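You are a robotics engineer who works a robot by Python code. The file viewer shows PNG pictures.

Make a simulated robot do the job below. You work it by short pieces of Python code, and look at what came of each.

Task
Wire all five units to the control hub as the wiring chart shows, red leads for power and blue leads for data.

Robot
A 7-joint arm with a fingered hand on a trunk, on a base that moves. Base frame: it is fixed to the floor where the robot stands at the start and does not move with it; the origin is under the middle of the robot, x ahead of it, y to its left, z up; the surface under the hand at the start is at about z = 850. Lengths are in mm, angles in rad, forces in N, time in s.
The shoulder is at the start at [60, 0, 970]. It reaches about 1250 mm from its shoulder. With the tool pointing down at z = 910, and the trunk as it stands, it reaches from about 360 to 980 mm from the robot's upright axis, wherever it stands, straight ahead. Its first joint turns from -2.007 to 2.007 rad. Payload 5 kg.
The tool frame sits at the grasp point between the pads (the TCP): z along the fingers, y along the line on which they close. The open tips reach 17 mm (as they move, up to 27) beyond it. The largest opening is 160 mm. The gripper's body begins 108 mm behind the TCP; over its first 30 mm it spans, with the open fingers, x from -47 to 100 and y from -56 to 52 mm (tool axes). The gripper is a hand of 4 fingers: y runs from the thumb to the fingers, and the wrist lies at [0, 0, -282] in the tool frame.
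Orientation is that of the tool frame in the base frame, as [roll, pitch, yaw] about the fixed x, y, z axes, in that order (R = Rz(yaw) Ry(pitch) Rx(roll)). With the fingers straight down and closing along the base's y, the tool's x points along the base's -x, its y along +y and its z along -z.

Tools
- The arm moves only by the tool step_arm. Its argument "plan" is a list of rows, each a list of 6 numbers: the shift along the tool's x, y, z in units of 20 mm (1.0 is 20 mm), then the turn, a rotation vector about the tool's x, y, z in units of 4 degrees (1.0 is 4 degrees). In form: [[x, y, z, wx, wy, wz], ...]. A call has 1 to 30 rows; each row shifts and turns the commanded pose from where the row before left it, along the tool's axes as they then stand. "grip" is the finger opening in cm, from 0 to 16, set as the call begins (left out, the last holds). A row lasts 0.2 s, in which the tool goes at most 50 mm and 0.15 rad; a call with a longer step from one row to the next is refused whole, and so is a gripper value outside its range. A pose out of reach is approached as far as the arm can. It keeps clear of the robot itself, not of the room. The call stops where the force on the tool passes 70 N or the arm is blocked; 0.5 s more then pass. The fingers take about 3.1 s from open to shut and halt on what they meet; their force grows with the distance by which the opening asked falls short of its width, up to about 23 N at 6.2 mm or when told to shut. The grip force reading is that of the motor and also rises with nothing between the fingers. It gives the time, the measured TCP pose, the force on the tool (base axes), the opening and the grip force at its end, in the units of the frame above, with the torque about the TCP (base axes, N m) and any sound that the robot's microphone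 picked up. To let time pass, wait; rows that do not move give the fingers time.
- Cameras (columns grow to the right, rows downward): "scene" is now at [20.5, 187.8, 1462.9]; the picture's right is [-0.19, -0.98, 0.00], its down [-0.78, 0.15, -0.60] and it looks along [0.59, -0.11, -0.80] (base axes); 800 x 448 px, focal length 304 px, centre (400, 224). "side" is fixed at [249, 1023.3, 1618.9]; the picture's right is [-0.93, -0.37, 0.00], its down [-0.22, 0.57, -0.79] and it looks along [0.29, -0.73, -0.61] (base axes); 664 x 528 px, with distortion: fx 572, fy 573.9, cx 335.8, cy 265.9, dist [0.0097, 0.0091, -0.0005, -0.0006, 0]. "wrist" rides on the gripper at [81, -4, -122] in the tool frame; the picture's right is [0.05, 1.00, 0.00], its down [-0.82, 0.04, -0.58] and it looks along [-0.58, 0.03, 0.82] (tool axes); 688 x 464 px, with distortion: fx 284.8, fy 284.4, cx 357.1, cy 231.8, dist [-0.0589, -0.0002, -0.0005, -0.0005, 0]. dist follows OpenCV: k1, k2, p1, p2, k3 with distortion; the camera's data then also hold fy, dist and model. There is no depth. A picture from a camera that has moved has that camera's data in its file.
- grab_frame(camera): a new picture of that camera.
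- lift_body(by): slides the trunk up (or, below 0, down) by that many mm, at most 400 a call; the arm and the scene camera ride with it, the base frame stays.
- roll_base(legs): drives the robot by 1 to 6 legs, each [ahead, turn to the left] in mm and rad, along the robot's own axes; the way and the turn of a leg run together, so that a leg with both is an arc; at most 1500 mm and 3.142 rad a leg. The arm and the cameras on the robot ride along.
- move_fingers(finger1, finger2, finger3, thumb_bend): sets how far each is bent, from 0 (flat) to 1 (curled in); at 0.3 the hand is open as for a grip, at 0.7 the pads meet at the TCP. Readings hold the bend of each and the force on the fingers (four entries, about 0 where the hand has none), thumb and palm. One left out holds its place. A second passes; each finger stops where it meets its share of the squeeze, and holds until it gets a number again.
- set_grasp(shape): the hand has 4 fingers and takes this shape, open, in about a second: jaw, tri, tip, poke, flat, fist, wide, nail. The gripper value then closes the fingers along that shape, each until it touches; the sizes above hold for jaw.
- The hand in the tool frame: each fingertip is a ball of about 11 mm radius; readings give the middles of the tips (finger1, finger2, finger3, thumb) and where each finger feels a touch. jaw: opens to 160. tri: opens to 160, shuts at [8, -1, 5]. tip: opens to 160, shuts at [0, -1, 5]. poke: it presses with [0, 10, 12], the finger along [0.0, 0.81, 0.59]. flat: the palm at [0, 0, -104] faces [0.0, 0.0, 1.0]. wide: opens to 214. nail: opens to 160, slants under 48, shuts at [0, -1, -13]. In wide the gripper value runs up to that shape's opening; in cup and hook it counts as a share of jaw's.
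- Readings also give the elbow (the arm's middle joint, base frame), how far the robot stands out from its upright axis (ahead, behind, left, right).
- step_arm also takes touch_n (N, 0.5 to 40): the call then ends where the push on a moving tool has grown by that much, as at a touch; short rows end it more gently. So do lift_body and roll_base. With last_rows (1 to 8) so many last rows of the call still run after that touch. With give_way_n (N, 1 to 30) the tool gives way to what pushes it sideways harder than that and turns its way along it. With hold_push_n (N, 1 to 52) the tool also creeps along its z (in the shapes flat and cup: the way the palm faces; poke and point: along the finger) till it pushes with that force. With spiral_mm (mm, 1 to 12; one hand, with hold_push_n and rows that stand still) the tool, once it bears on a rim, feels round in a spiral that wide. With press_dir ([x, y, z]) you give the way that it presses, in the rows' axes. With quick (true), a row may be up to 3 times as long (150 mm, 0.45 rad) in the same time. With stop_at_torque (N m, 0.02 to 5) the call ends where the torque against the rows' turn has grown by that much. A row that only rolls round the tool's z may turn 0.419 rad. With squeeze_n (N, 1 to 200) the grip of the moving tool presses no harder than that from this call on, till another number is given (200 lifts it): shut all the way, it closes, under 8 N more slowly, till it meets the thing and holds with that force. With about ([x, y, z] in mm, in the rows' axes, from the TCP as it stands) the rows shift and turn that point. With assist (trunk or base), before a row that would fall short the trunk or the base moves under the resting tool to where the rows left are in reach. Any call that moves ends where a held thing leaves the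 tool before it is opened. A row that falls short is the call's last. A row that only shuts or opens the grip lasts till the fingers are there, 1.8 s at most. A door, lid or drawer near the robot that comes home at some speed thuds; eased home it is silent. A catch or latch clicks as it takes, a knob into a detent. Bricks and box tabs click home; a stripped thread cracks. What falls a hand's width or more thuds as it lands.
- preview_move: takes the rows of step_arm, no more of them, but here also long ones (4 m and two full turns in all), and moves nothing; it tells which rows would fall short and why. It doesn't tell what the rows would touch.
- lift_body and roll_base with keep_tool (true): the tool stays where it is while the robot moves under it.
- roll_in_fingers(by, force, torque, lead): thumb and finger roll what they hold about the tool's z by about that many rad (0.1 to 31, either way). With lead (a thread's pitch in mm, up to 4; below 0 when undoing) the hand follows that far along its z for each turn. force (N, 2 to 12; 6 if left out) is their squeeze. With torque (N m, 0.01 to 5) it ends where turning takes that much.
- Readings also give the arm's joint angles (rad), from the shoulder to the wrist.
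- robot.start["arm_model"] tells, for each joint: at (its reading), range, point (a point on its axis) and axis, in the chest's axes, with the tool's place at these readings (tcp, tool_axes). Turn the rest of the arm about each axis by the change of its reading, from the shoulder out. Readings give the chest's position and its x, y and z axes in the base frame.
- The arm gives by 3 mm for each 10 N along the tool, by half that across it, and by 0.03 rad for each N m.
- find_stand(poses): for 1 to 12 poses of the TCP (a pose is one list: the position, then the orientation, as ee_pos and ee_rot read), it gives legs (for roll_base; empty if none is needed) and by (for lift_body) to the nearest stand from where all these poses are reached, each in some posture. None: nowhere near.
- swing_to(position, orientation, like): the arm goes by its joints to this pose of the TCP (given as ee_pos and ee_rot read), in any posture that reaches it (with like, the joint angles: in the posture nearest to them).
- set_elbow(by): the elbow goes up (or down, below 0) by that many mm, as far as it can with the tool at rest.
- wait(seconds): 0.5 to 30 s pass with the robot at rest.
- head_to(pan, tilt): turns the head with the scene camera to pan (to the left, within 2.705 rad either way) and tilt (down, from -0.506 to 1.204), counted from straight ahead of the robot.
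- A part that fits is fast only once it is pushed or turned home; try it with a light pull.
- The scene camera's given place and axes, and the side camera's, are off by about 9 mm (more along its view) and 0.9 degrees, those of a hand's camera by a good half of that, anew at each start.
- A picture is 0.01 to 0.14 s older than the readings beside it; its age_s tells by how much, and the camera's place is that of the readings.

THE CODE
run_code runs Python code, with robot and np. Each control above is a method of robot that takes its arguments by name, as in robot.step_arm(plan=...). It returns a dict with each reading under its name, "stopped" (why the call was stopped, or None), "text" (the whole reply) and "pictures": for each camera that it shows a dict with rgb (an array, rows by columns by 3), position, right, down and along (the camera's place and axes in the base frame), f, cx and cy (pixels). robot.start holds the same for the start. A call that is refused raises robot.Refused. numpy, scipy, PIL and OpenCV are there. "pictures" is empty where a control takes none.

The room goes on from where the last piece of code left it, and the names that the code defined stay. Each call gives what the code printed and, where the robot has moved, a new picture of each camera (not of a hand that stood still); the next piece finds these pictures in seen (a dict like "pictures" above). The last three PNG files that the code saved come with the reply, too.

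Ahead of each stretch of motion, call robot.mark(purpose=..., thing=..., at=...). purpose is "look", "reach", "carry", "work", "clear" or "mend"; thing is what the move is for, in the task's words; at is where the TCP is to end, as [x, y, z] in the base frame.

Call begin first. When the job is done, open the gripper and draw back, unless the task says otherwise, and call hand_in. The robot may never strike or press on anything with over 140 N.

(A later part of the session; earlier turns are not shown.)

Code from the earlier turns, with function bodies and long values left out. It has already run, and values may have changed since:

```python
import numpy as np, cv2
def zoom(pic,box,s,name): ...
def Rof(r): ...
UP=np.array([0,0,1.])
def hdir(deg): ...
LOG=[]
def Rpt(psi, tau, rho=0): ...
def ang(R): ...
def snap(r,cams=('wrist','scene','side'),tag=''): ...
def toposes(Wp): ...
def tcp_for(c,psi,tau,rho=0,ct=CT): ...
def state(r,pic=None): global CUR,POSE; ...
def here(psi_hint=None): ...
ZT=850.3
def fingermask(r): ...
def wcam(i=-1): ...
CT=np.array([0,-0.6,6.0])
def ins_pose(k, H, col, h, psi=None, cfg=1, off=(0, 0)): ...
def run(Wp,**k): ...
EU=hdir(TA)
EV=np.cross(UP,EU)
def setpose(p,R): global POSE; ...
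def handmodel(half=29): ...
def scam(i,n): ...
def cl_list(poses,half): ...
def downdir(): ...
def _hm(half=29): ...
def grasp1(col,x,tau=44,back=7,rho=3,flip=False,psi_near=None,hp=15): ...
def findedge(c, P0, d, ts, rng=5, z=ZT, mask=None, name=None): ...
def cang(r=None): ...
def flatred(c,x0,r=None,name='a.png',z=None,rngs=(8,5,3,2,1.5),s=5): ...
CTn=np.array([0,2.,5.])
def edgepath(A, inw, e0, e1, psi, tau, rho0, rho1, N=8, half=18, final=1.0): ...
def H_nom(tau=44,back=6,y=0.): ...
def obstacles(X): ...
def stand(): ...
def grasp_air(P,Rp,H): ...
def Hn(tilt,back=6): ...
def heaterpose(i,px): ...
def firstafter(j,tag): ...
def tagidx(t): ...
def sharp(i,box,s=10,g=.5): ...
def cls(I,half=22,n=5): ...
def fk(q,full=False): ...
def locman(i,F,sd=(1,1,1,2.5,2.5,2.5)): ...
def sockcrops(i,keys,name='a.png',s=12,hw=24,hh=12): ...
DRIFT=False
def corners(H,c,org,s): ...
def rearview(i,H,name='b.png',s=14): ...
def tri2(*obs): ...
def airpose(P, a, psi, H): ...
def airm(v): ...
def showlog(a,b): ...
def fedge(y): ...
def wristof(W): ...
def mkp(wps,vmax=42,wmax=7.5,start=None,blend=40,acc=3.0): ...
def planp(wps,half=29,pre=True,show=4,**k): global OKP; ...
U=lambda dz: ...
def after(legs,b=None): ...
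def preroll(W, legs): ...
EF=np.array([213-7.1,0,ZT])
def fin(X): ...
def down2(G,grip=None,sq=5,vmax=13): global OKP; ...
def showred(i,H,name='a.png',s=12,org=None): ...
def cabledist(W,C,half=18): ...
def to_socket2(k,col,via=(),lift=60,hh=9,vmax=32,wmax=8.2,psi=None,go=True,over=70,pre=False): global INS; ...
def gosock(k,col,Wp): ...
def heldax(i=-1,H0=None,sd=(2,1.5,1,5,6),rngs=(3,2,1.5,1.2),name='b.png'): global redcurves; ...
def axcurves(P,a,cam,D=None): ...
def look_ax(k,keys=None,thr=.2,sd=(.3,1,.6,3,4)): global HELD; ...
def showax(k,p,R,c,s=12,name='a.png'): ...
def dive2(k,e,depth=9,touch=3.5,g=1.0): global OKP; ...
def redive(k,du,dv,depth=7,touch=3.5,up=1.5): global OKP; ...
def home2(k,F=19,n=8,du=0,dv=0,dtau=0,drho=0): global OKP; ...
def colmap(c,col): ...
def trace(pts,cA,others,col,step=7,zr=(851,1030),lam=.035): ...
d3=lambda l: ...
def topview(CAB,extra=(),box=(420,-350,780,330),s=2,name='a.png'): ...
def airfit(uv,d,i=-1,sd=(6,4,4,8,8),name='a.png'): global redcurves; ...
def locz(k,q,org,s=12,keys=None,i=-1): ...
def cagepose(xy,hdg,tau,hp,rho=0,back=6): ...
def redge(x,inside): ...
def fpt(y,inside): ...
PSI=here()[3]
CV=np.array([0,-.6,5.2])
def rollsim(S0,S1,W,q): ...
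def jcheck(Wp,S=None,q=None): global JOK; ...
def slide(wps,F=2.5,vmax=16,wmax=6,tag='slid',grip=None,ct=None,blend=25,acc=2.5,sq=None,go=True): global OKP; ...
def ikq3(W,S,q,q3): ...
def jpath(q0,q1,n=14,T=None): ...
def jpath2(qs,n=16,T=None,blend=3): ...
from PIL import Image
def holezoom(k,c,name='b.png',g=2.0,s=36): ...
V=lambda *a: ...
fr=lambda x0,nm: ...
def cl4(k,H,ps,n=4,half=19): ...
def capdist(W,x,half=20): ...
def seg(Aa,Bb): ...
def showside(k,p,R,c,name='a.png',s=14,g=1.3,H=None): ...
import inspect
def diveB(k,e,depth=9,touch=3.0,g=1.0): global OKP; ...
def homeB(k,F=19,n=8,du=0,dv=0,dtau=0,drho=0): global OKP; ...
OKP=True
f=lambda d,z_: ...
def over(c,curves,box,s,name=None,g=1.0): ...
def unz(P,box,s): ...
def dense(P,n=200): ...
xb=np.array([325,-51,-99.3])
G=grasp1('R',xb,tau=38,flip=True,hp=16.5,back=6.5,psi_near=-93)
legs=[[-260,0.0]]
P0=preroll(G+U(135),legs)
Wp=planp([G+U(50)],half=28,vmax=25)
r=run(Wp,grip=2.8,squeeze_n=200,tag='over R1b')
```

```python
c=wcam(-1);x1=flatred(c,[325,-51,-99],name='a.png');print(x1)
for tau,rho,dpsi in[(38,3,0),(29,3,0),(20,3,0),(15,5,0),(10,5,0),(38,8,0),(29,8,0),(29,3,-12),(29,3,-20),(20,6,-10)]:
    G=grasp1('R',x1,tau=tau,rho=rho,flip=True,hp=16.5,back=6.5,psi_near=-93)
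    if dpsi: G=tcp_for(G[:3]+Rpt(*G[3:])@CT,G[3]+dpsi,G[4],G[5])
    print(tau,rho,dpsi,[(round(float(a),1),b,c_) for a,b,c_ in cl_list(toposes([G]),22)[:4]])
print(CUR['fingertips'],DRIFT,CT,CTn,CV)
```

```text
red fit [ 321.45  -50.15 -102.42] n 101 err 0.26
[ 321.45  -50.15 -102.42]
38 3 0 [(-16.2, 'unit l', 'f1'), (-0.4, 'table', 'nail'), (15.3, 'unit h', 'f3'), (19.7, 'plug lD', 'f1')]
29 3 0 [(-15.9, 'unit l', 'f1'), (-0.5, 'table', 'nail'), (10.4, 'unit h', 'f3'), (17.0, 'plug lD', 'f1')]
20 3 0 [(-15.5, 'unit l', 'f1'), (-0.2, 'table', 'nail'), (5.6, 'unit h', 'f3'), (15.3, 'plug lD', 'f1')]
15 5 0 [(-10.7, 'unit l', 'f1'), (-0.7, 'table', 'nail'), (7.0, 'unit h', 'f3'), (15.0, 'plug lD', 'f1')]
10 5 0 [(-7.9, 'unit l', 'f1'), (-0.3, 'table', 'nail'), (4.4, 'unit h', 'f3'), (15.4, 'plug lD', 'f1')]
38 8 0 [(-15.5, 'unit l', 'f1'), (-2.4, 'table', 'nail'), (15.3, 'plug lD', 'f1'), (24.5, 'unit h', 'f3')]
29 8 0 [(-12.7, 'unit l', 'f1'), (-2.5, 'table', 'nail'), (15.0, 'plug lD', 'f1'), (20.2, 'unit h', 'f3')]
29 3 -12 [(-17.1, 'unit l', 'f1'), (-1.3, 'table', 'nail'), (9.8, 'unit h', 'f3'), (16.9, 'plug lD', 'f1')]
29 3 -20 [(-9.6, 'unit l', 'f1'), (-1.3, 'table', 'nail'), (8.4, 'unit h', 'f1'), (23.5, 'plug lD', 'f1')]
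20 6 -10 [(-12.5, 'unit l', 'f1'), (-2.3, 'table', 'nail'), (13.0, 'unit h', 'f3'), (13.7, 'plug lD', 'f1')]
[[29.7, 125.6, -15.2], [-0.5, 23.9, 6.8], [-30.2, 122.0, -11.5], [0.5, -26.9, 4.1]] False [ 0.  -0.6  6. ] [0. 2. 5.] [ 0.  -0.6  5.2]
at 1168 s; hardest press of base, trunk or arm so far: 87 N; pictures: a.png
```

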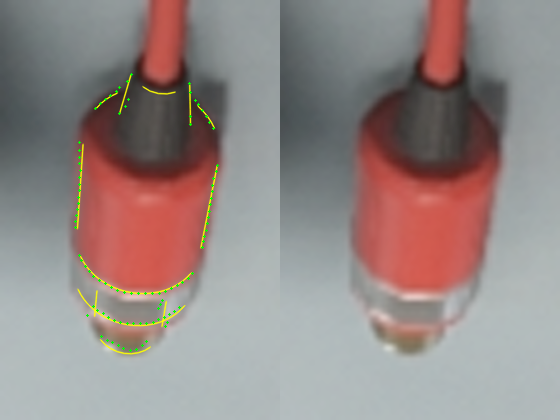

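```python
def clx(W,half,drop=('f1',),drift=True,n=5):
    global DRIFT
    d0=DRIFT;DRIFT=drift;N,Pn,Rs=handmodel(half);DRIFT=d0;m=np.array([q not in drop for q in N]);N=np.array(N)[m];Pn=Pn[m];Rs=Rs[m];best={}
    for p,R in toposes(np.atleast_2d(W)):
        for k,d in obstacles(p+Pn@R.T).items():
            d=d-Rs
            for nm in set(N):
                v=d[N==nm].min()
                if v<best.get((k,nm),30): best[(k,nm)]=v
    return sorted([(round(float(v),1),k[0],str(k[1])) for k,v in best.items()])[:n]
for tau,rho in[(29,3),(22,3),(18,3),(15,3),(15,4),(10,3)]:
    G=grasp1('R',x1,tau=tau,rho=rho,flip=True,hp=16.5,back=6.5,psi_near=-93)
    print(tau,rho,clx(G,22,drop=('f1','f3d'),n=7));Wp=mkp([G]);jcheck(Wp)
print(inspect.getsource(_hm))
for i in range(len(LOG)):
    b=LOG[i]['r']['bend']
    if .05<b[0]<.35: print(i,b,LOG[i]['r']['fingertips'][0])
```

```text
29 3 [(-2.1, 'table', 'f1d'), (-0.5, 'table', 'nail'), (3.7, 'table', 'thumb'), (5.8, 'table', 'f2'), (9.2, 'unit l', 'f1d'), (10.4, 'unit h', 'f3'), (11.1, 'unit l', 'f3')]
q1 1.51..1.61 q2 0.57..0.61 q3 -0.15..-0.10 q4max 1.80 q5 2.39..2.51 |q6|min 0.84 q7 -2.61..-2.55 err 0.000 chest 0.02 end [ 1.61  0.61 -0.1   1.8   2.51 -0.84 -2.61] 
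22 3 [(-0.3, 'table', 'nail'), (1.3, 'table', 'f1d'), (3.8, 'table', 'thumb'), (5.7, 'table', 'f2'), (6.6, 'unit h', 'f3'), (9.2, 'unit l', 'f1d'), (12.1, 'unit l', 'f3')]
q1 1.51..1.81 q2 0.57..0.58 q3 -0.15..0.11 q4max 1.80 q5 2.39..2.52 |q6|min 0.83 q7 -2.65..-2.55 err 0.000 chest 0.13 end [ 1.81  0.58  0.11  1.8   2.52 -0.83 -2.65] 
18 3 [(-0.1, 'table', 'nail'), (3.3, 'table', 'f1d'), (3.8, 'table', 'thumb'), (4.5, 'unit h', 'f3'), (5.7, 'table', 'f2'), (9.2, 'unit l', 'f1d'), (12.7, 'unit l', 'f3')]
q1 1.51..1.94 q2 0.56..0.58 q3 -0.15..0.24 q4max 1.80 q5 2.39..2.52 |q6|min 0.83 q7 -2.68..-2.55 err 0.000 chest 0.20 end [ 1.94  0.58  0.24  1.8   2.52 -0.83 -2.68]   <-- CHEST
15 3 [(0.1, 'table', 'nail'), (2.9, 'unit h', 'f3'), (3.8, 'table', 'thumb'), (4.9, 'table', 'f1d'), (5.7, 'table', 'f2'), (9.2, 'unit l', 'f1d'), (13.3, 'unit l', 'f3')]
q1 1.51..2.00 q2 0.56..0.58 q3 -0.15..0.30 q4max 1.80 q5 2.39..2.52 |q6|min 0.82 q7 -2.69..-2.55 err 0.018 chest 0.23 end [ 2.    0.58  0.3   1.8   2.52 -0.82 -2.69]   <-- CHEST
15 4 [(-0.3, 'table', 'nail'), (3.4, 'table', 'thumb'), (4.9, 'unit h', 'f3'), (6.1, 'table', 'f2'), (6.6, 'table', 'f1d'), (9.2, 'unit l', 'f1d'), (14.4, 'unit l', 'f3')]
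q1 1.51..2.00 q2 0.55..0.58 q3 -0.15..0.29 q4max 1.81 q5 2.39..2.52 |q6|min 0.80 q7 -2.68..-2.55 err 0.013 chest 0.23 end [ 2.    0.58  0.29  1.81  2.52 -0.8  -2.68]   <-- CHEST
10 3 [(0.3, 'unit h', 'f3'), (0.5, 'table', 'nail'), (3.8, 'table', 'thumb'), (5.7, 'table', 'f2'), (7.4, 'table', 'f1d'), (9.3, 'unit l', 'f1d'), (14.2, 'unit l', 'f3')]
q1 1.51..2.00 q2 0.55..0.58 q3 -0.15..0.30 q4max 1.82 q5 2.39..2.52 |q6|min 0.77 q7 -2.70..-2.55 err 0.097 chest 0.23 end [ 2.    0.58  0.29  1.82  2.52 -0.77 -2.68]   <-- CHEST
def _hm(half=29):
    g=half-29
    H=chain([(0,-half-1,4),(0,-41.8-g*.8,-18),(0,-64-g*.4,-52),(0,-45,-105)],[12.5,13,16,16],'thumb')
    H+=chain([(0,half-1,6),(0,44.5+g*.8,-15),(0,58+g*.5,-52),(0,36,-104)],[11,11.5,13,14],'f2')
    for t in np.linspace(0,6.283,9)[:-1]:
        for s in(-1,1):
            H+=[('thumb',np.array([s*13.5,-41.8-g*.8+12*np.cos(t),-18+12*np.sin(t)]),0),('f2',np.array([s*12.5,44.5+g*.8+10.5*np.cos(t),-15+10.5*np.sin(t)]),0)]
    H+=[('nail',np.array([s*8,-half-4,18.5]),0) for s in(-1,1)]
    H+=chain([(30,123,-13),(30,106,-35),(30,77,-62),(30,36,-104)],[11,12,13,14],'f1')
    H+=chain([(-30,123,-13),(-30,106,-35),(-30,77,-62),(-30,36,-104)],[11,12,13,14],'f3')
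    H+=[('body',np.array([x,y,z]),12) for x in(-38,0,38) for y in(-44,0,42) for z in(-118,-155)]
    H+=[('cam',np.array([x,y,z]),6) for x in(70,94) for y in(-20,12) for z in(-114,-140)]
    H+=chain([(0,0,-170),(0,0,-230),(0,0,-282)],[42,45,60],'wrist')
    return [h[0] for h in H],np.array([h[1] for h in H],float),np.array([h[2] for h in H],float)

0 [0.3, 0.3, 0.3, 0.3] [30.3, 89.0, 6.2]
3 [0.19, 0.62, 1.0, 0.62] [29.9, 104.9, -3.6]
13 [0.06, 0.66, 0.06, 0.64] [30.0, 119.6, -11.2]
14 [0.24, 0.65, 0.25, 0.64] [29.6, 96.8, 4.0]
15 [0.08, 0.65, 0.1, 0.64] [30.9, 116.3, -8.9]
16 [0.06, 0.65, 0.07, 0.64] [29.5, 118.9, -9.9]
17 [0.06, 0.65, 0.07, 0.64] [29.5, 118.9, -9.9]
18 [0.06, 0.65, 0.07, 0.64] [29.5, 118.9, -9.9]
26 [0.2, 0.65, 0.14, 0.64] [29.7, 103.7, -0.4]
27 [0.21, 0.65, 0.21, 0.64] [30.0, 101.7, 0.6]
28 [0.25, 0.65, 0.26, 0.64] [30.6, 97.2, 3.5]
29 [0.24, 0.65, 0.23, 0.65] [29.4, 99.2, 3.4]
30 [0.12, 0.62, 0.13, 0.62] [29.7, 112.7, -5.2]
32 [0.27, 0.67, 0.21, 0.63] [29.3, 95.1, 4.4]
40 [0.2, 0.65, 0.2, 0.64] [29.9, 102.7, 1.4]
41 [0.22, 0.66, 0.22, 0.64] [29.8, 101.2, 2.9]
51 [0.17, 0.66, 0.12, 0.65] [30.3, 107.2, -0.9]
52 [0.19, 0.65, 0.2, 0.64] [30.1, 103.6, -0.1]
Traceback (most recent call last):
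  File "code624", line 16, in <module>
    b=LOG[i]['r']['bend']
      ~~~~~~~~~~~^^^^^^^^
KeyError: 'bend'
at 1168 s; hardest press of base, trunk or arm so far: 87 N; pictures: none, as the robot has not moved
```

```python
G=grasp1('R',x1,tau=23,rho=4,flip=True,hp=16.8,back=6.5,psi_near=-93)
r=state(robot.move_fingers(finger1=.21,finger2=.645,finger3=0,thumb_bend=.645));print(r['fingertips'],r['bend'])
r=down2(G,sq=4,vmax=13)
c=wcam(-1);x2=flatred(c,x1,name='a.png')
```

```text
[[30.0, 102.1, -0.1], [0.9, 20.9, 6.5], [-30.2, 122.0, -11.5], [0.7, -25.3, 3.7]] [0.2, 0.64, 0.03, 0.64]
touch True [None, None, None, [7.8, -28.6, 19.2]] off [-0.45  1.49  0.51  0.14 -0.02 -0.12] pinch height 16.4 [0.1, 0.0, 0.1, 0.0, 1.2, 0.0] [0.4, -0.9, 1.6] [0.9, 20.9, 6.5] [0.7, -25.3, 3.7]
red fit [ 321.95  -49.63 -102.06] n 98 err 0.28
at 1172 s; hardest press of base, trunk or arm so far: 87 N; pictures: scene, wrist, side, a.png
```

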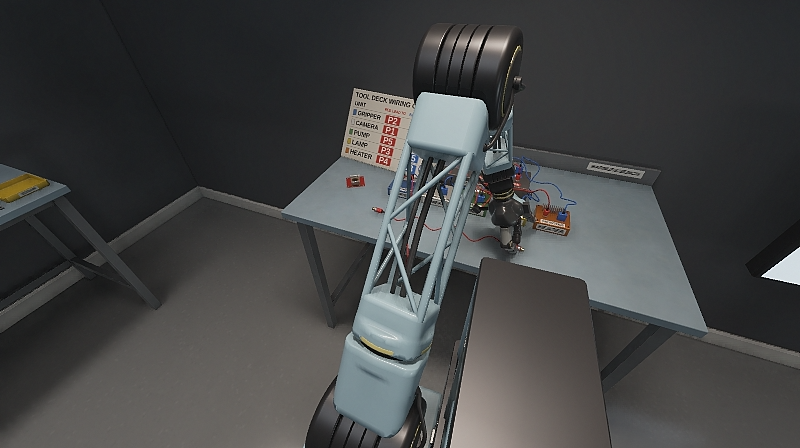

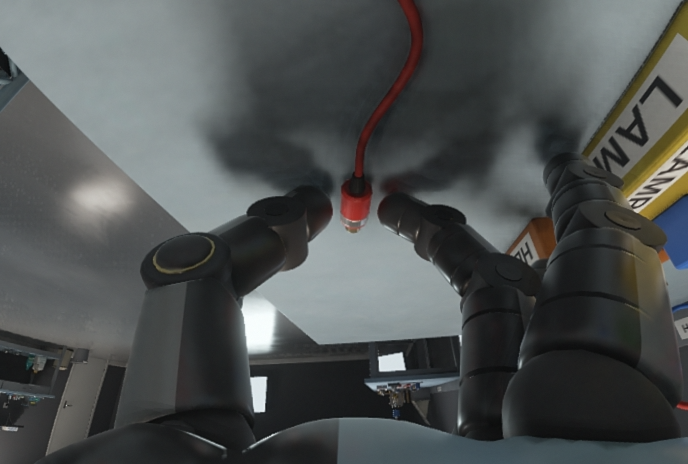

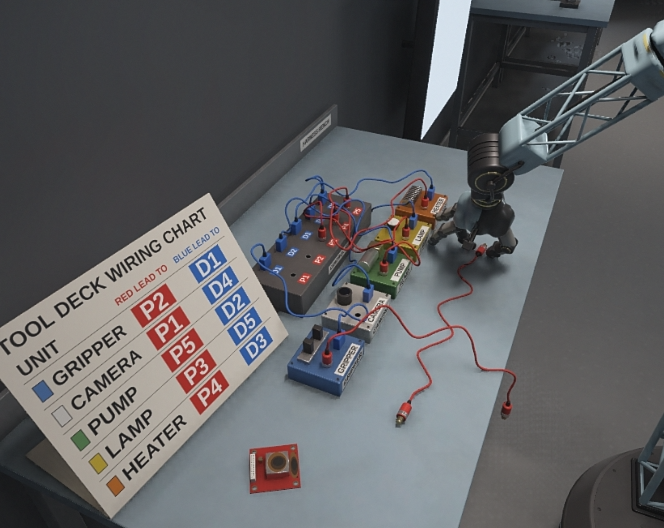

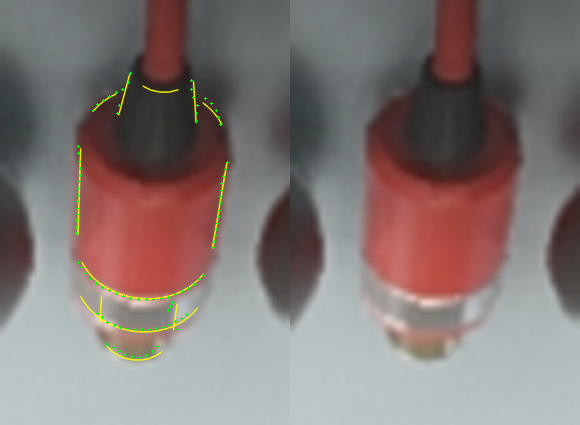

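```python
for i in(-2,-1):
    c=wcam(i);out,pts=findedge(c,fpt(-45,0),EV,np.arange(-150,40,15),rng=6);print(np.round(pts[[0,5,-1]]),np.round(out[:,2]))
print(EF,fin(np.array([322,-50])))
for i in (282,283,341,342,343,364,365,366):
    r=LOG[i]['r'];p=np.array(r['ee_pos']);R=Rof(r);print(i,LOG[i]['tag'],'CTn inside %.1f h %.1f'%(fin(p+R@CTn),(p+R@CTn)[2]-ZT),'CT inside %.1f h %.1f'%(fin(p+R@CT),(p+R@CT)[2]-ZT))
```

```text
edge offsets [-2.3 -1.3 -0.5 -0.4 -0.3 -0.4 -0.3 -0.3 -0.3 -0.4 -0.3 -0.5 -0.6]
[[258. 206.]
 [225. 176.]
 [139.  92.]] [  2.  45.  69.  70.  90.  89. 103. 110. 119. 120. 136. 126. 118.]
edge offsets [-0.8 -3.7 -3.6  1.4  0.4 -3.9  4.  -5.7 -5.7 -1.6 -1.7 -1.7 -1.8]
[[258. 293.]
 [228. 263.]
 [135. 182.]] [  9. 106.   6.   3.  15.   6.  42.  84.  10. 116. 113. 123.  71.]
[205.9   0.  850.3] 118.80077050034078
282 edge CTn inside 5.8 h 10.4 CT inside 3.8 h 8.6
283 firm CTn inside 6.4 h 20.7 CT inside 4.3 h 18.9
341 slid CTn inside 10.8 h 15.8 CT inside 8.3 h 14.9
342 edge CTn inside 6.6 h 10.9 CT inside 4.6 h 9.1
343 firm CTn inside 4.8 h 19.6 CT inside 2.7 h 17.8
364 slid CTn inside 13.0 h 16.2 CT inside 10.5 h 15.2
365 edge CTn inside 8.5 h 8.8 CT inside 6.5 h 6.9
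366 firm CTn inside 8.3 h 18.9 CT inside 6.4 h 17.0
at 1172 s; hardest press of base, trunk or arm so far: 87 N; pictures: none, as the robot has not moved
```

```python
b=here();c0=b[:3]+Rpt(*b[3:])@CTn;print(c0,fin(c0))
yv=(c0-EF)@EV;E1=fpt(yv-2,13.3);M1=c0-36*EU
W1=slide([np.r_[M1[:2],b[3]+1,-23,4]],ct=CTn,vmax=12,go=False)
robot.mark(purpose='carry',thing='red lead',at=np.r_[E1[:2],870].round().tolist())
r=run(W1,hold_push_n=2.5,press_dir=downdir(),pics=False,quiet=True);cang()
snap(r,cams=('wrist',),tag='slid1');x2=flatred(wcam(-1),[x2[0]-30,x2[1]+2,-100],name='a.png')
p,R=POSE;print('pinch',p+R@CTn,'back',(np.r_[x2[:2],0]-(p+R@CTn))@hdir(x2[2]))
```

```text
[325.32 -42.89 867.82] 121.70384273842501
q1 1.77..1.77 q2 0.52..0.58 q3 0.05..0.06 q4max 1.92 q5 2.49..2.52 |q6|min 0.75 q7 -2.64..-2.62 err 0.000 chest 0.10 end [ 1.77  0.52  0.05  1.92  2.49 -0.75 -2.62] 
5 rows [(np.float64(-14.9), 'unit l', 'f1'), (np.float64(0.5), 'table', 'nail'), (np.float64(10.6), 'unit h', 'f3')]
contact [None, ([7.9, -1.5, 14.2], 84.7)] ff [0.0, 0.2, 0.0, 0.1, 1.2, 0.0] F [0.7, -0.8, 1.3] z 871.9 gap 44.7
red fit [ 291.93  -46.1  -110.59] n 87 err 0.24
pinch [289.24 -41.71 868.17] back 3.1642550510342278
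at 1174 s; hardest press of base, trunk or arm so far: 87 N; pictures: scene, wrist, side, a.png
```

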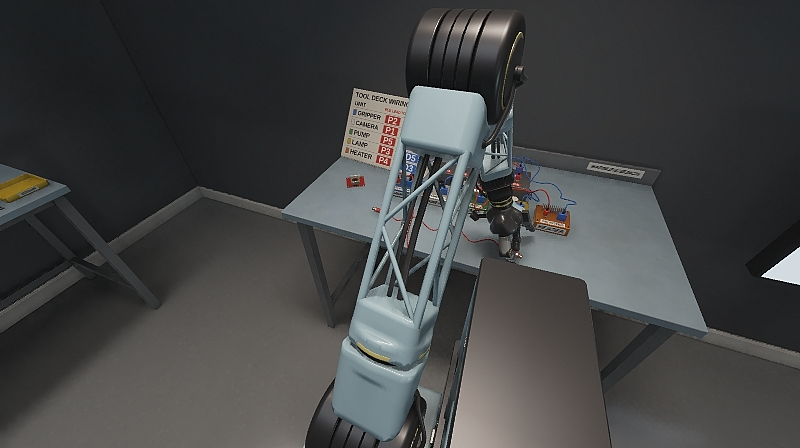

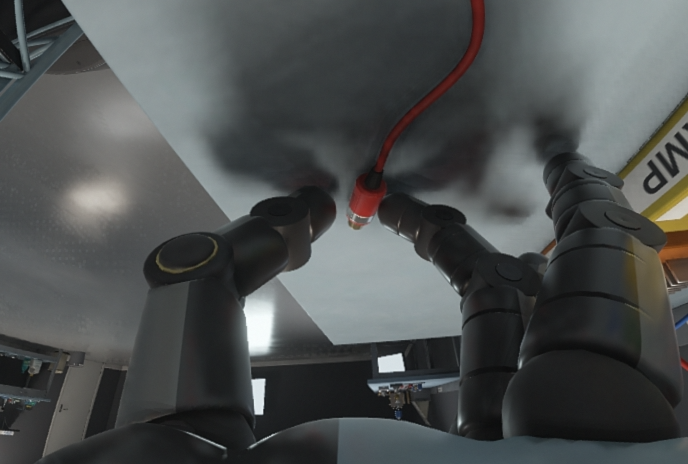

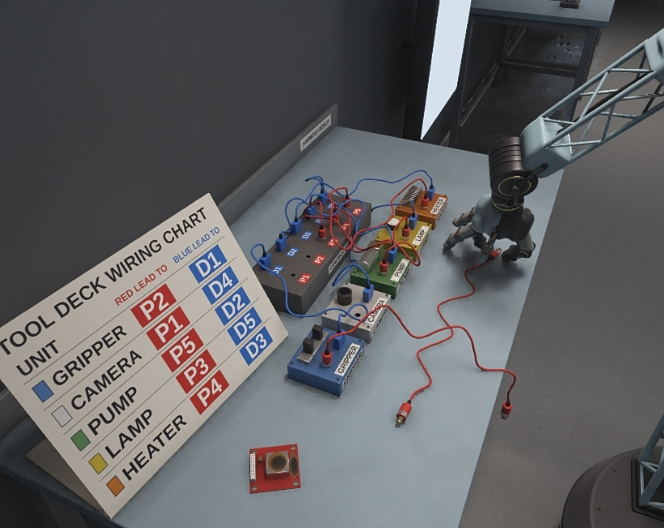

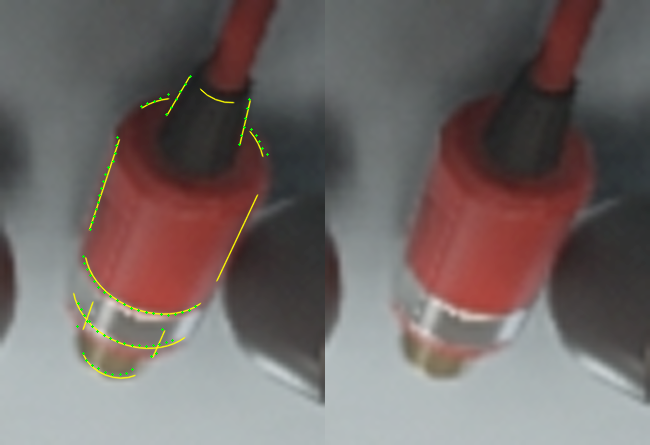

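```python
ids=[i for i in range(275,367) if LOG[i].get('tag') in('slid','edge') and i in(280,281,282,341,342,364,365)]
print([(i,LOG[i]['tag'],np.round(LOG[i]['r']['ee_pos']).tolist(),np.round(ang(Rof(LOG[i]['r']))).tolist()) for i in range(276,284)])
ims=[np.array(Image.fromarray(LOG[i]['wrist']['rgb']).crop((260,60,460,270)).resize((400,420),Image.BICUBIC)) for i in(281,341,364,282,342,365)]
Image.fromarray(np.vstack([np.hstack(ims[:3]),np.hstack(ims[3:])])).save('a.png')
```

```text
[(276, 'home hP', [471.0, -126.0, 909.0], [154.0, 54.0, 1.0]), (277, 'clear hP', [450.0, -114.0, 942.0], [154.0, 53.0, 0.0]), (278, 'rolled', [249.0, -91.0, 1020.0], [-92.0, -42.0, 3.0]), (279, 'hover', [246.0, -88.0, 923.0], [-92.0, -42.0, 3.0]), (280, 'down', [247.0, -90.0, 872.0], [-93.0, -42.0, 3.0]), (281, 'slid', [210.0, -88.0, 869.0], [-93.0, -42.0, 3.0]), (282, 'edge', [203.0, -88.0, 863.0], [-94.0, -42.0, 25.0]), (283, 'firm', [204.0, -87.0, 874.0], [-93.0, -42.0, 25.0])]
at 1174 s; hardest press of base, trunk or arm so far: 87 N; pictures: a.png
```

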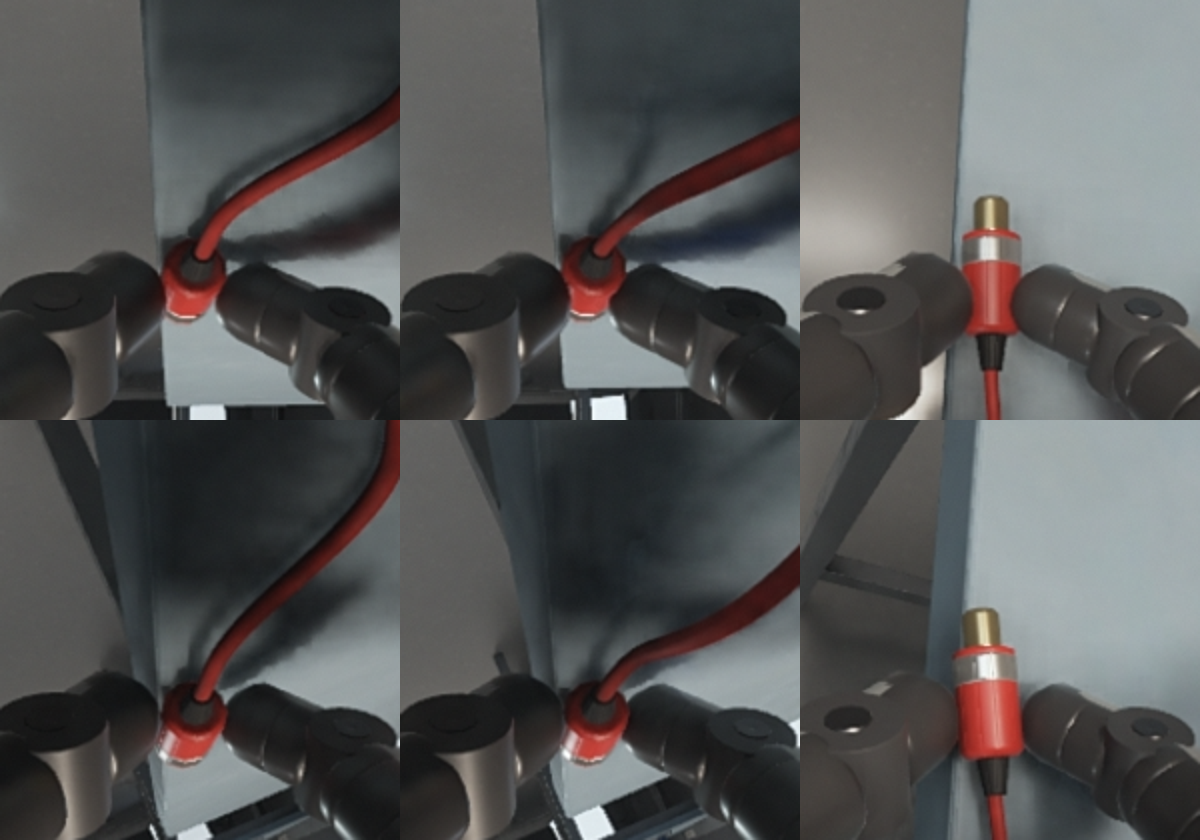

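```python
b=here();c0=b[:3]+Rpt(*b[3:])@CTn;yv=(c0-EF)@EV
E1=fpt(yv+12,13.3);M1=c0+3*EV-1*EU;M2=fpt(yv+6,70)
Wp=slide([np.r_[M1[:2],b[3]-1,-24,4],np.r_[M2[:2],-100,-28,3.5],np.r_[E1[:2],-93.5,-42,3]],ct=CTn,vmax=10,blend=8,go=False)
Wp=np.vstack([Wp[:1],Wp[0]*.7+Wp[1]*.3,Wp[0]*.3+Wp[1]*.7,Wp[1:]]);print(np.round(Wp,1))
print(clx(Wp,17,drop=('f1d','f3d')))
```

```text
q1 1.45..1.75 q2 0.49..0.52 q3 -0.15..0.02 q4max 2.14 q5 2.12..2.52 |q6|min 0.74 q7 -2.64..-2.23 err 0.000 chest 0.08 end [ 1.45  0.49 -0.15  2.14  2.12 -0.8  -2.23] 
10 rows [(np.float64(0.8), 'table', 'nail'), (np.float64(21.4), 'unit l', 'f1'), (np.float64(35.8), 'unit h', 'f3')]
[[ 287.3  -39.4  872.6 -100.8  -22.7    4.2]
 [ 286.8  -38.6  872.6 -101.   -23.1    4.1]
 [ 286.1  -37.7  872.6 -101.1  -23.5    4.1]
 [ 285.6  -36.9  872.6 -101.3  -23.9    4. ]
 [ 279.6  -34.2  872.5 -100.9  -25.9    3.8]
 [ 270.7  -31.9  872.4  -99.8  -28.4    3.5]
 [ 261.6  -30.2  872.3  -98.8  -30.6    3.5]
 [ 252.5  -28.6  872.2  -97.7  -32.9    3.5]
 [ 243.4  -27.   872.1  -96.7  -35.1    3.4]
 [ 234.3  -25.3  872.   -95.6  -37.4    3.3]
 [ 225.2  -23.7  871.9  -94.6  -39.7    3.2]
 [ 218.7  -22.6  871.8  -93.8  -41.3    3.1]
 [ 215.8  -22.1  871.8  -93.5  -42.     3. ]]
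[(0.7, 'table', 'nail'), (4.8, 'table', 'thumb'), (6.5, 'table', 'f1'), (6.9, 'table', 'f2'), (21.4, 'unit l', 'f1')]
at 1174 s; hardest press of base, trunk or arm so far: 87 N; pictures: none, as the robot has not moved
```

```python
OKP=True
r=state(robot.move_fingers(finger1=0,finger3=0))
pd=(Rpt(*Wp[len(Wp)//2][3:]).T@-UP+Rpt(*Wp[0][3:]).T@-UP);pd/=np.linalg.norm(pd)
r=run(Wp,tag='slid',hold_push_n=3,press_dir=pd.tolist(),grip=1.15,squeeze_n=4);cang();p,R=POSE;print('CTn',p+R@CTn,'inside %.1f h %.1f'%(fin(p+R@CTn),(p+R@CTn)[2]-ZT))
c=wcam(-1);x3=flatred(c,[(p+R@CTn)[0]-2,(p+R@CTn)[1]-6,-98],name='a.png');print('plug inside %.1f'%fin(x3),'back',(np.r_[x3[:2],0]-(p+R@CTn))@hdir(x3[2]))
out,pts=findedge(c,fpt(-25,0),EV,np.arange(-120,60,15),rng=5,mask=fingermask(CUR))
```

```text
t 1178.2 stop None pos [215.5 -22.4 870.8] psi/tau/roll [-93.1 -42.    3. ] F [ 0.7 -0.1  1.9] open 12.1 gf 2.5
  bend [0.12, 0.68, 0.1, 0.67] ff [0.1, 2.4, 0.0, 0.1, 1.2, 0.0] tips [-0.1, 15.0, 6.1] [-0.2, -16.9, 4.0] q [ 1.38  0.5  -0.24  2.14  2.15 -0.77 -2.26]
  miss [ 0.37  0.5  -2.13  0.22  0.07 -0.11] []
contact [([3.7, -7.6, 2.4], 30.1), ([3.1, 9.1, 5.3], 34.0)] ff [0.1, 2.4, 0.0, 0.1, 1.2, 0.0] F [0.7, -0.1, 1.9] z 870.8 gap 31.9
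CTn [218.12 -25.03 866.03] inside 13.6 h 15.7
red fit [ 215.98  -26.91 -100.97] n 38 err 0.18
plug inside 11.6 back 2.257100273185304
edge offsets [-0.  -0.6 -0.2 -0.5]
at 1178 s; hardest press of base, trunk or arm so far: 87 N; pictures: scene, wrist, side, a.png
```

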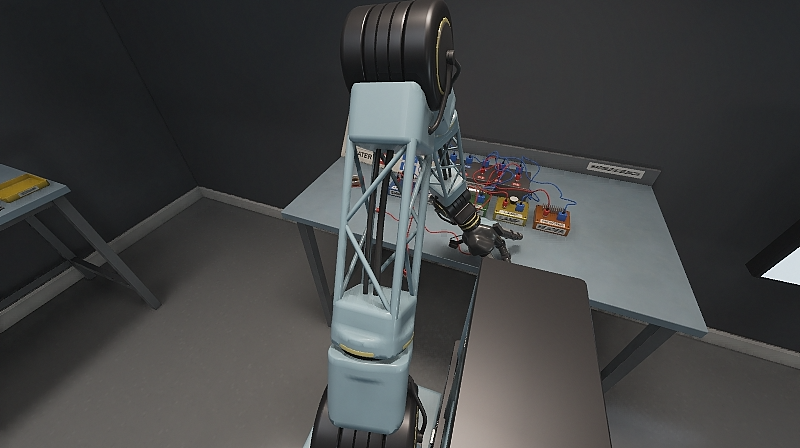

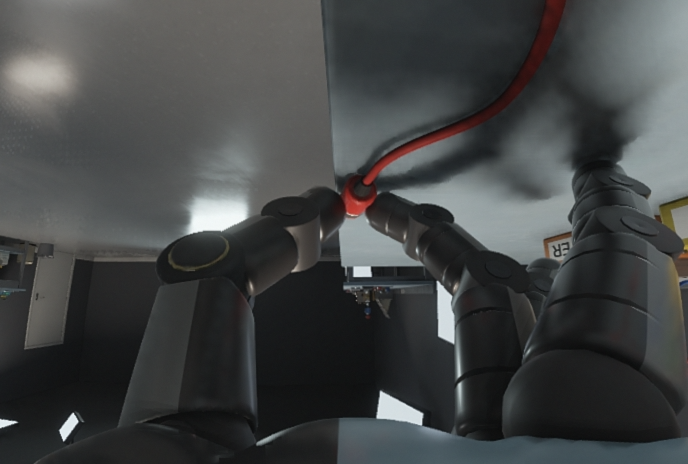

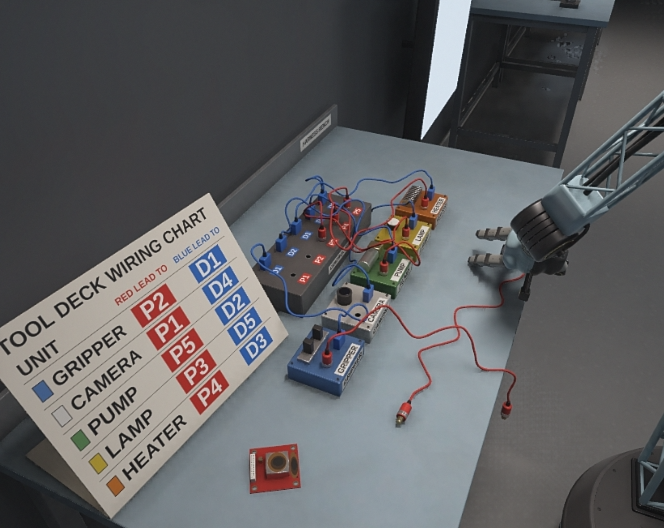

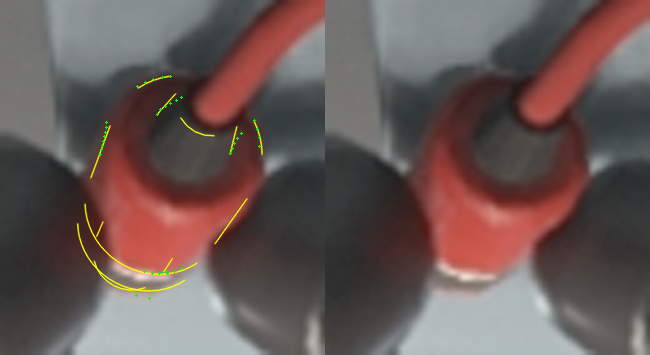

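```python
print([ (i,LOG[i]['r']['finger forces'],LOG[i]['r']['opening']) for i in(281,282,342,365)])
A=np.r_[x3[:2],ZT+7.9]-5.5*hdir(-97);e0=fin(A)-.4;print(A,e0)
Wp=edgepath(A,EU,e0,4,-94.5,-42,3,26,final=-.5);Wp[0]=here();Wp=np.vstack([Wp,Wp[-1]]);print(np.round(Wp,1));jcheck(Wp);print(clx(Wp,19,drop=('f1d','f3d')))
```

```text
[(281, [0.8, 0.3, 0.0, 0.1, 0.6, 0.0], 11.1), (282, [0.1, 0.7, 0.0, 0.0, 0.5, 0.0], 15.7), (342, [0.1, 2.2, 0.1, 0.0, 2.0, 0.0], 16.2), (365, [0.1, 0.5, 0.0, 0.0, 0.7, 0.1], 15.6)]
[216.65 -21.46 858.2 ] 11.574092075290533
final offset -0.5
[[216.1 -21.6 869.6 -93.3 -41.9   2.9]
 [216.2 -18.1 865.9 -94.5 -42.    4.9]
 [214.5 -18.  865.2 -94.5 -42.    7.7]
 [212.6 -17.9 864.2 -94.5 -42.   11. ]
 [210.6 -17.8 863.1 -94.5 -42.   14.5]
 [209.2 -17.7 861.9 -94.5 -42.   18. ]
 [209.1 -17.7 861.6 -94.5 -42.   21.3]
 [209.  -17.6 861.5 -94.5 -42.   24.1]
 [208.8 -17.6 861.5 -94.5 -42.   26. ]
 [208.8 -17.6 861.5 -94.5 -42.   26. ]]
q1 1.18..1.38 q2 0.49..0.51 q3 -0.43..-0.24 q4max 2.35 q5 1.58..2.15 |q6|min 0.58 q7 -2.26..-1.39 err 0.000 chest -0.10 end [ 1.18  0.49 -0.43  2.35  1.58 -0.58 -1.39] 
[(1.7, 'table', 'f2'), (3.4, 'table', 'thumb'), (4.2, 'table', 'f1'), (11.7, 'table', 'nail'), (26.4, 'table', 'cam')]
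at 1178 s; hardest press of base, trunk or arm so far: 87 N; pictures: none, as the robot has not moved
```

```python
z0=here()[2]
for i in range(1,len(Wp)): Wp[i,2]=max(Wp[i,2],z0-1.35*i+.6)
Wp[1,:2]=.5*Wp[0,:2]+.5*Wp[1,:2];OKP=True
robot.mark(purpose='reach',thing='red lead',at=Wp[-1][:3].round().tolist())
r=run(Wp,grip=1.72,tag='edge');cang();p,R=POSE;print('CT inside %.1f h %.1f'%(fin(p+R@CT),(p+R@CT)[2]-ZT))
c=wcam(-1);x4=flatred(c,[A[0]-7,A[1]-5,-98],name='a.png');print('plug inside %.1f'%fin(x4),'back',(np.r_[x4[:2],0]-(p+R@CT))@hdir(x4[2]))
Pt=R.T@(np.r_[x4[:2],ZT+7.9]-p);print('plug in tool',Pt,R.T@hdir(x4[2]))
```

```text
t 1180.2 stop None pos [208.8 -17.7 861.6] psi/tau/roll [-94.3 -42.2  26.1] F [0.  0.8 0. ] open 16.4 gf 0.1
  bend [0.12, 0.66, 0.11, 0.66] ff [0.0, 1.0, 0.0, 0.1, 0.3, 0.0] tips [-0.3, 18.2, 6.3] [0.3, -20.8, 3.4] q [ 1.19  0.49 -0.41  2.35  1.57 -0.59 -1.39]
  miss [ 0.13  0.92  0.28  0.12 -0.02  0.04] []
contact [([0.9, -9.1, -1.2], 9.4), ([-2.0, 12.9, 1.1], 10.0)] ff [0.0, 1.0, 0.0, 0.1, 0.3, 0.0] F [0.0, 0.8, 0.0] z 861.6 gap 39.0
CT inside 5.4 h 7.2
red fit [207.96 -23.64 -83.56] n 63 err 0.45
plug inside 3.4 back 2.5544414703361102
plug in tool [-3.16 -2.02  6.93] [-0.67  0.17  0.72]
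at 1180 s; hardest press of base, trunk or arm so far: 87 N; pictures: scene, wrist, side, a.png
```

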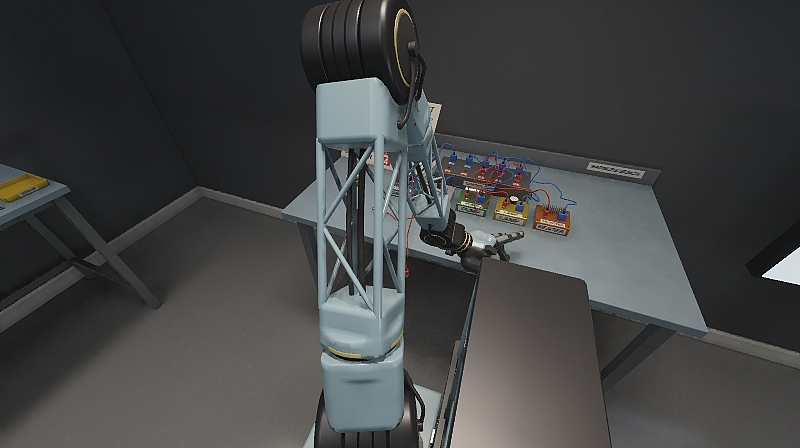

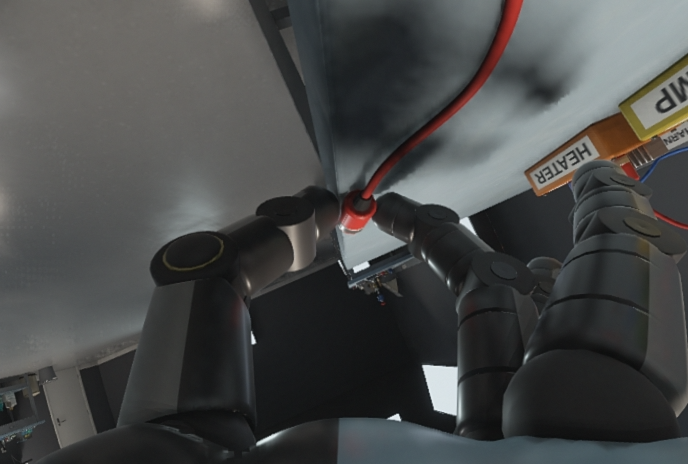

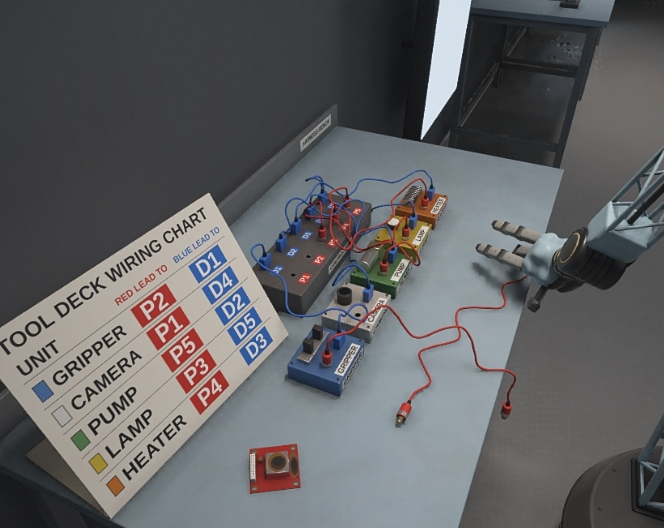

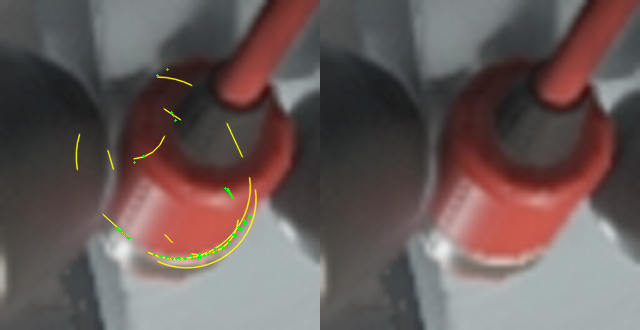

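```python
b=here();OKP=True
r=run(np.array([b,b+U(.3),b+U(.6),b+U(.6),b+U(.6),b+U(.6)]),pics=False,grip=0,squeeze_n=200,quiet=True);cang();print(r['bend'],r['grasp_force'],r['time_s'])
snap(r,cams=('wrist',),tag='firm');zoom(LOG[-1]['wrist'],(300,160,420,270),6,'a.png')
```

```text
contact [([0.5, -8.0, 0.2], 3.9), ([-0.3, 10.1, -0.5], 3.3)] ff [0.0, 8.0, 0.0, 0.0, 7.8, 0.0] F [-0.8, 0.9, 1.0] z 860.9 gap 35.2
[0.21, 0.67, 0.21, 0.67] 10.4 1181.8
at 1182 s; hardest press of base, trunk or arm so far: 87 N; pictures: scene, wrist, side, a.png
```

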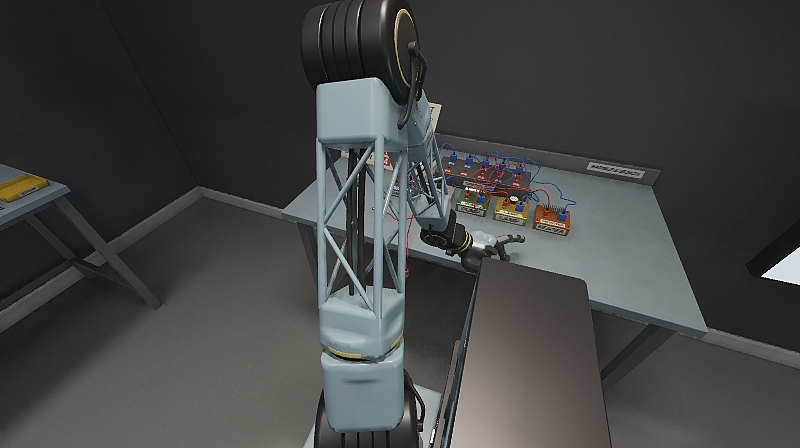

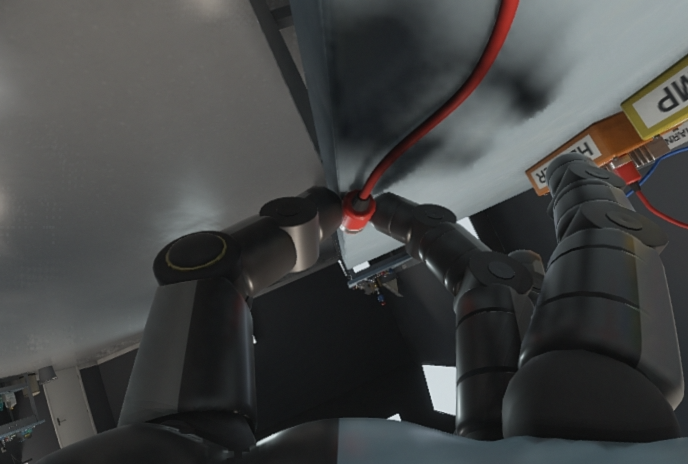

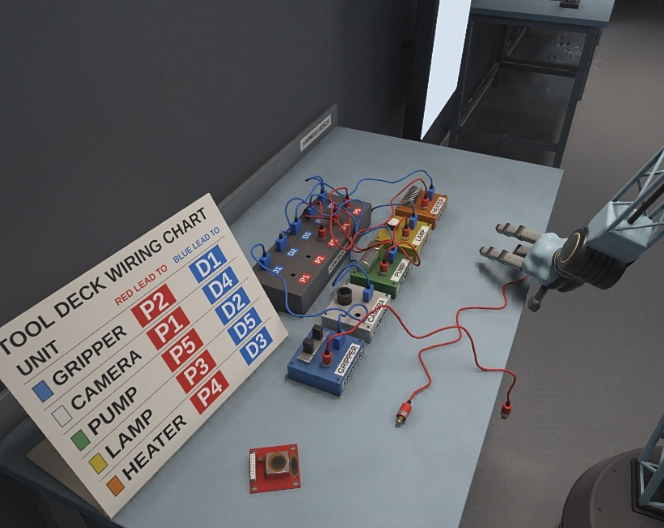

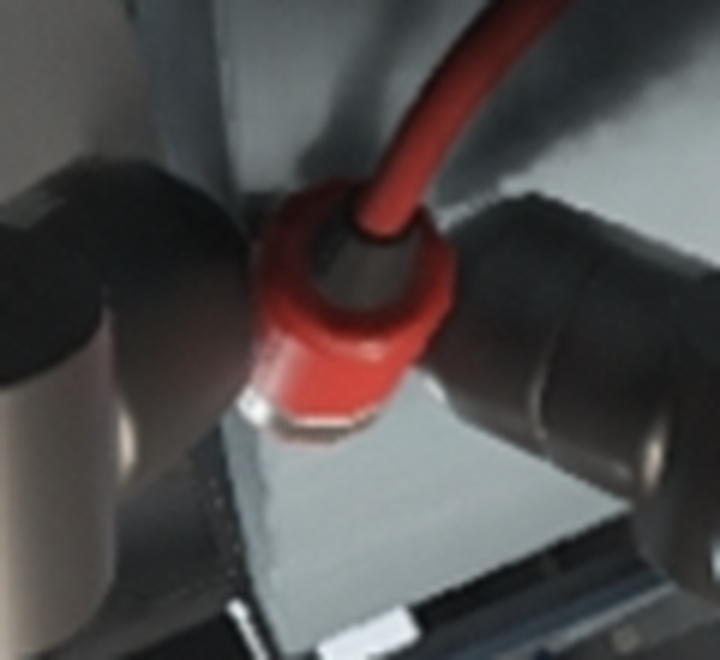

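```python
HELD=heldax(-1,H_nom(-42,5.5,-1),sd=(2,1.5,1,5,8),name='b.png')
cs=scam(378,'side');over(cs,[],(310,280,530,430),5,'a.png')
BL=np.array([[557,320,909],[535,312,912],[512,305,912],[500,303,906],[492,298,899],[486,290,891],[481,281,890],[482,271,896],[490,267,906],[500,272,913],[507,291,917],[508,305,917],[510,320,925],[510,340,940],[506,357,943],[504,360,925]],float)
for ps in(-15,-25,-35,-45,-55,-65):
    I=ins_pose('cP',HELD,'R',-11,psi=ps);I2=ins_pose('cP',HELD,'R',3,psi=ps,off=(4,-14))
    print(ps,[x for x in clx(I,18,drop=('f1d','f3d'),n=9) if x[1]!='unit c'][:4],'|',[x for x in clx(I2,18,drop=('f1d','f3d'),n=9) if x[1]!='unit c'][:3])
```

```text
red fit [ 0.06 -0.65 -0.33  2.3  -3.4 ] n 55 err 0.33
held [-4.17 -0.54  8.7 ] tilt 45.4 yaw -2.3 tips [array([ -6.5, -17.2,   0.3]), array([-4.8, 18. , -0.4])]
origin [332 187]
-15 [(1.9, 'plug cD', 'f2'), (14.0, 'plug gD', 'thumb'), (16.0, 'lens', 'f2'), (16.2, 'unit p', 'f3')] | [(-3.7, 'plug cD', 'f2'), (13.3, 'lens', 'f2'), (17.5, 'lens', 'thumb')]
-25 [(6.3, 'plug cD', 'f2'), (9.8, 'plug gD', 'thumb'), (19.1, 'lens', 'f2'), (20.8, 'unit g', 'thumb')] | [(-3.2, 'plug cD', 'f2'), (14.6, 'lens', 'nail'), (14.8, 'lens', 'thumb')]
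-35 [(8.9, 'plug gD', 'thumb'), (10.0, 'plug cD', 'f2'), (18.6, 'feat g', 'thumb'), (20.8, 'unit g', 'thumb')] | [(-2.2, 'plug cD', 'f2'), (10.3, 'lens', 'nail'), (12.0, 'lens', 'thumb')]
-45 [(9.6, 'plug gD', 'thumb'), (11.9, 'feat g', 'thumb'), (12.8, 'plug cD', 'f2'), (19.2, 'lens', 'nail')] | [(-0.7, 'plug cD', 'f2'), (6.5, 'lens', 'nail'), (9.1, 'lens', 'thumb')]
-55 [(9.3, 'feat g', 'thumb'), (14.5, 'plug gD', 'thumb'), (14.7, 'lens', 'nail'), (15.3, 'plug cD', 'f2')] | [(1.5, 'plug cD', 'f2'), (4.5, 'lens', 'nail'), (6.2, 'lens', 'thumb')]
-65 [(10.7, 'lens', 'nail'), (11.6, 'feat g', 'thumb'), (14.2, 'lens', 'thumb'), (18.1, 'plug cD', 'f2')] | [(3.5, 'lens', 'thumb'), (4.2, 'plug cD', 'f2'), (4.4, 'lens', 'nail')]
at 1182 s; hardest press of base, trunk or arm so far: 87 N; pictures: b.png, a.png
```

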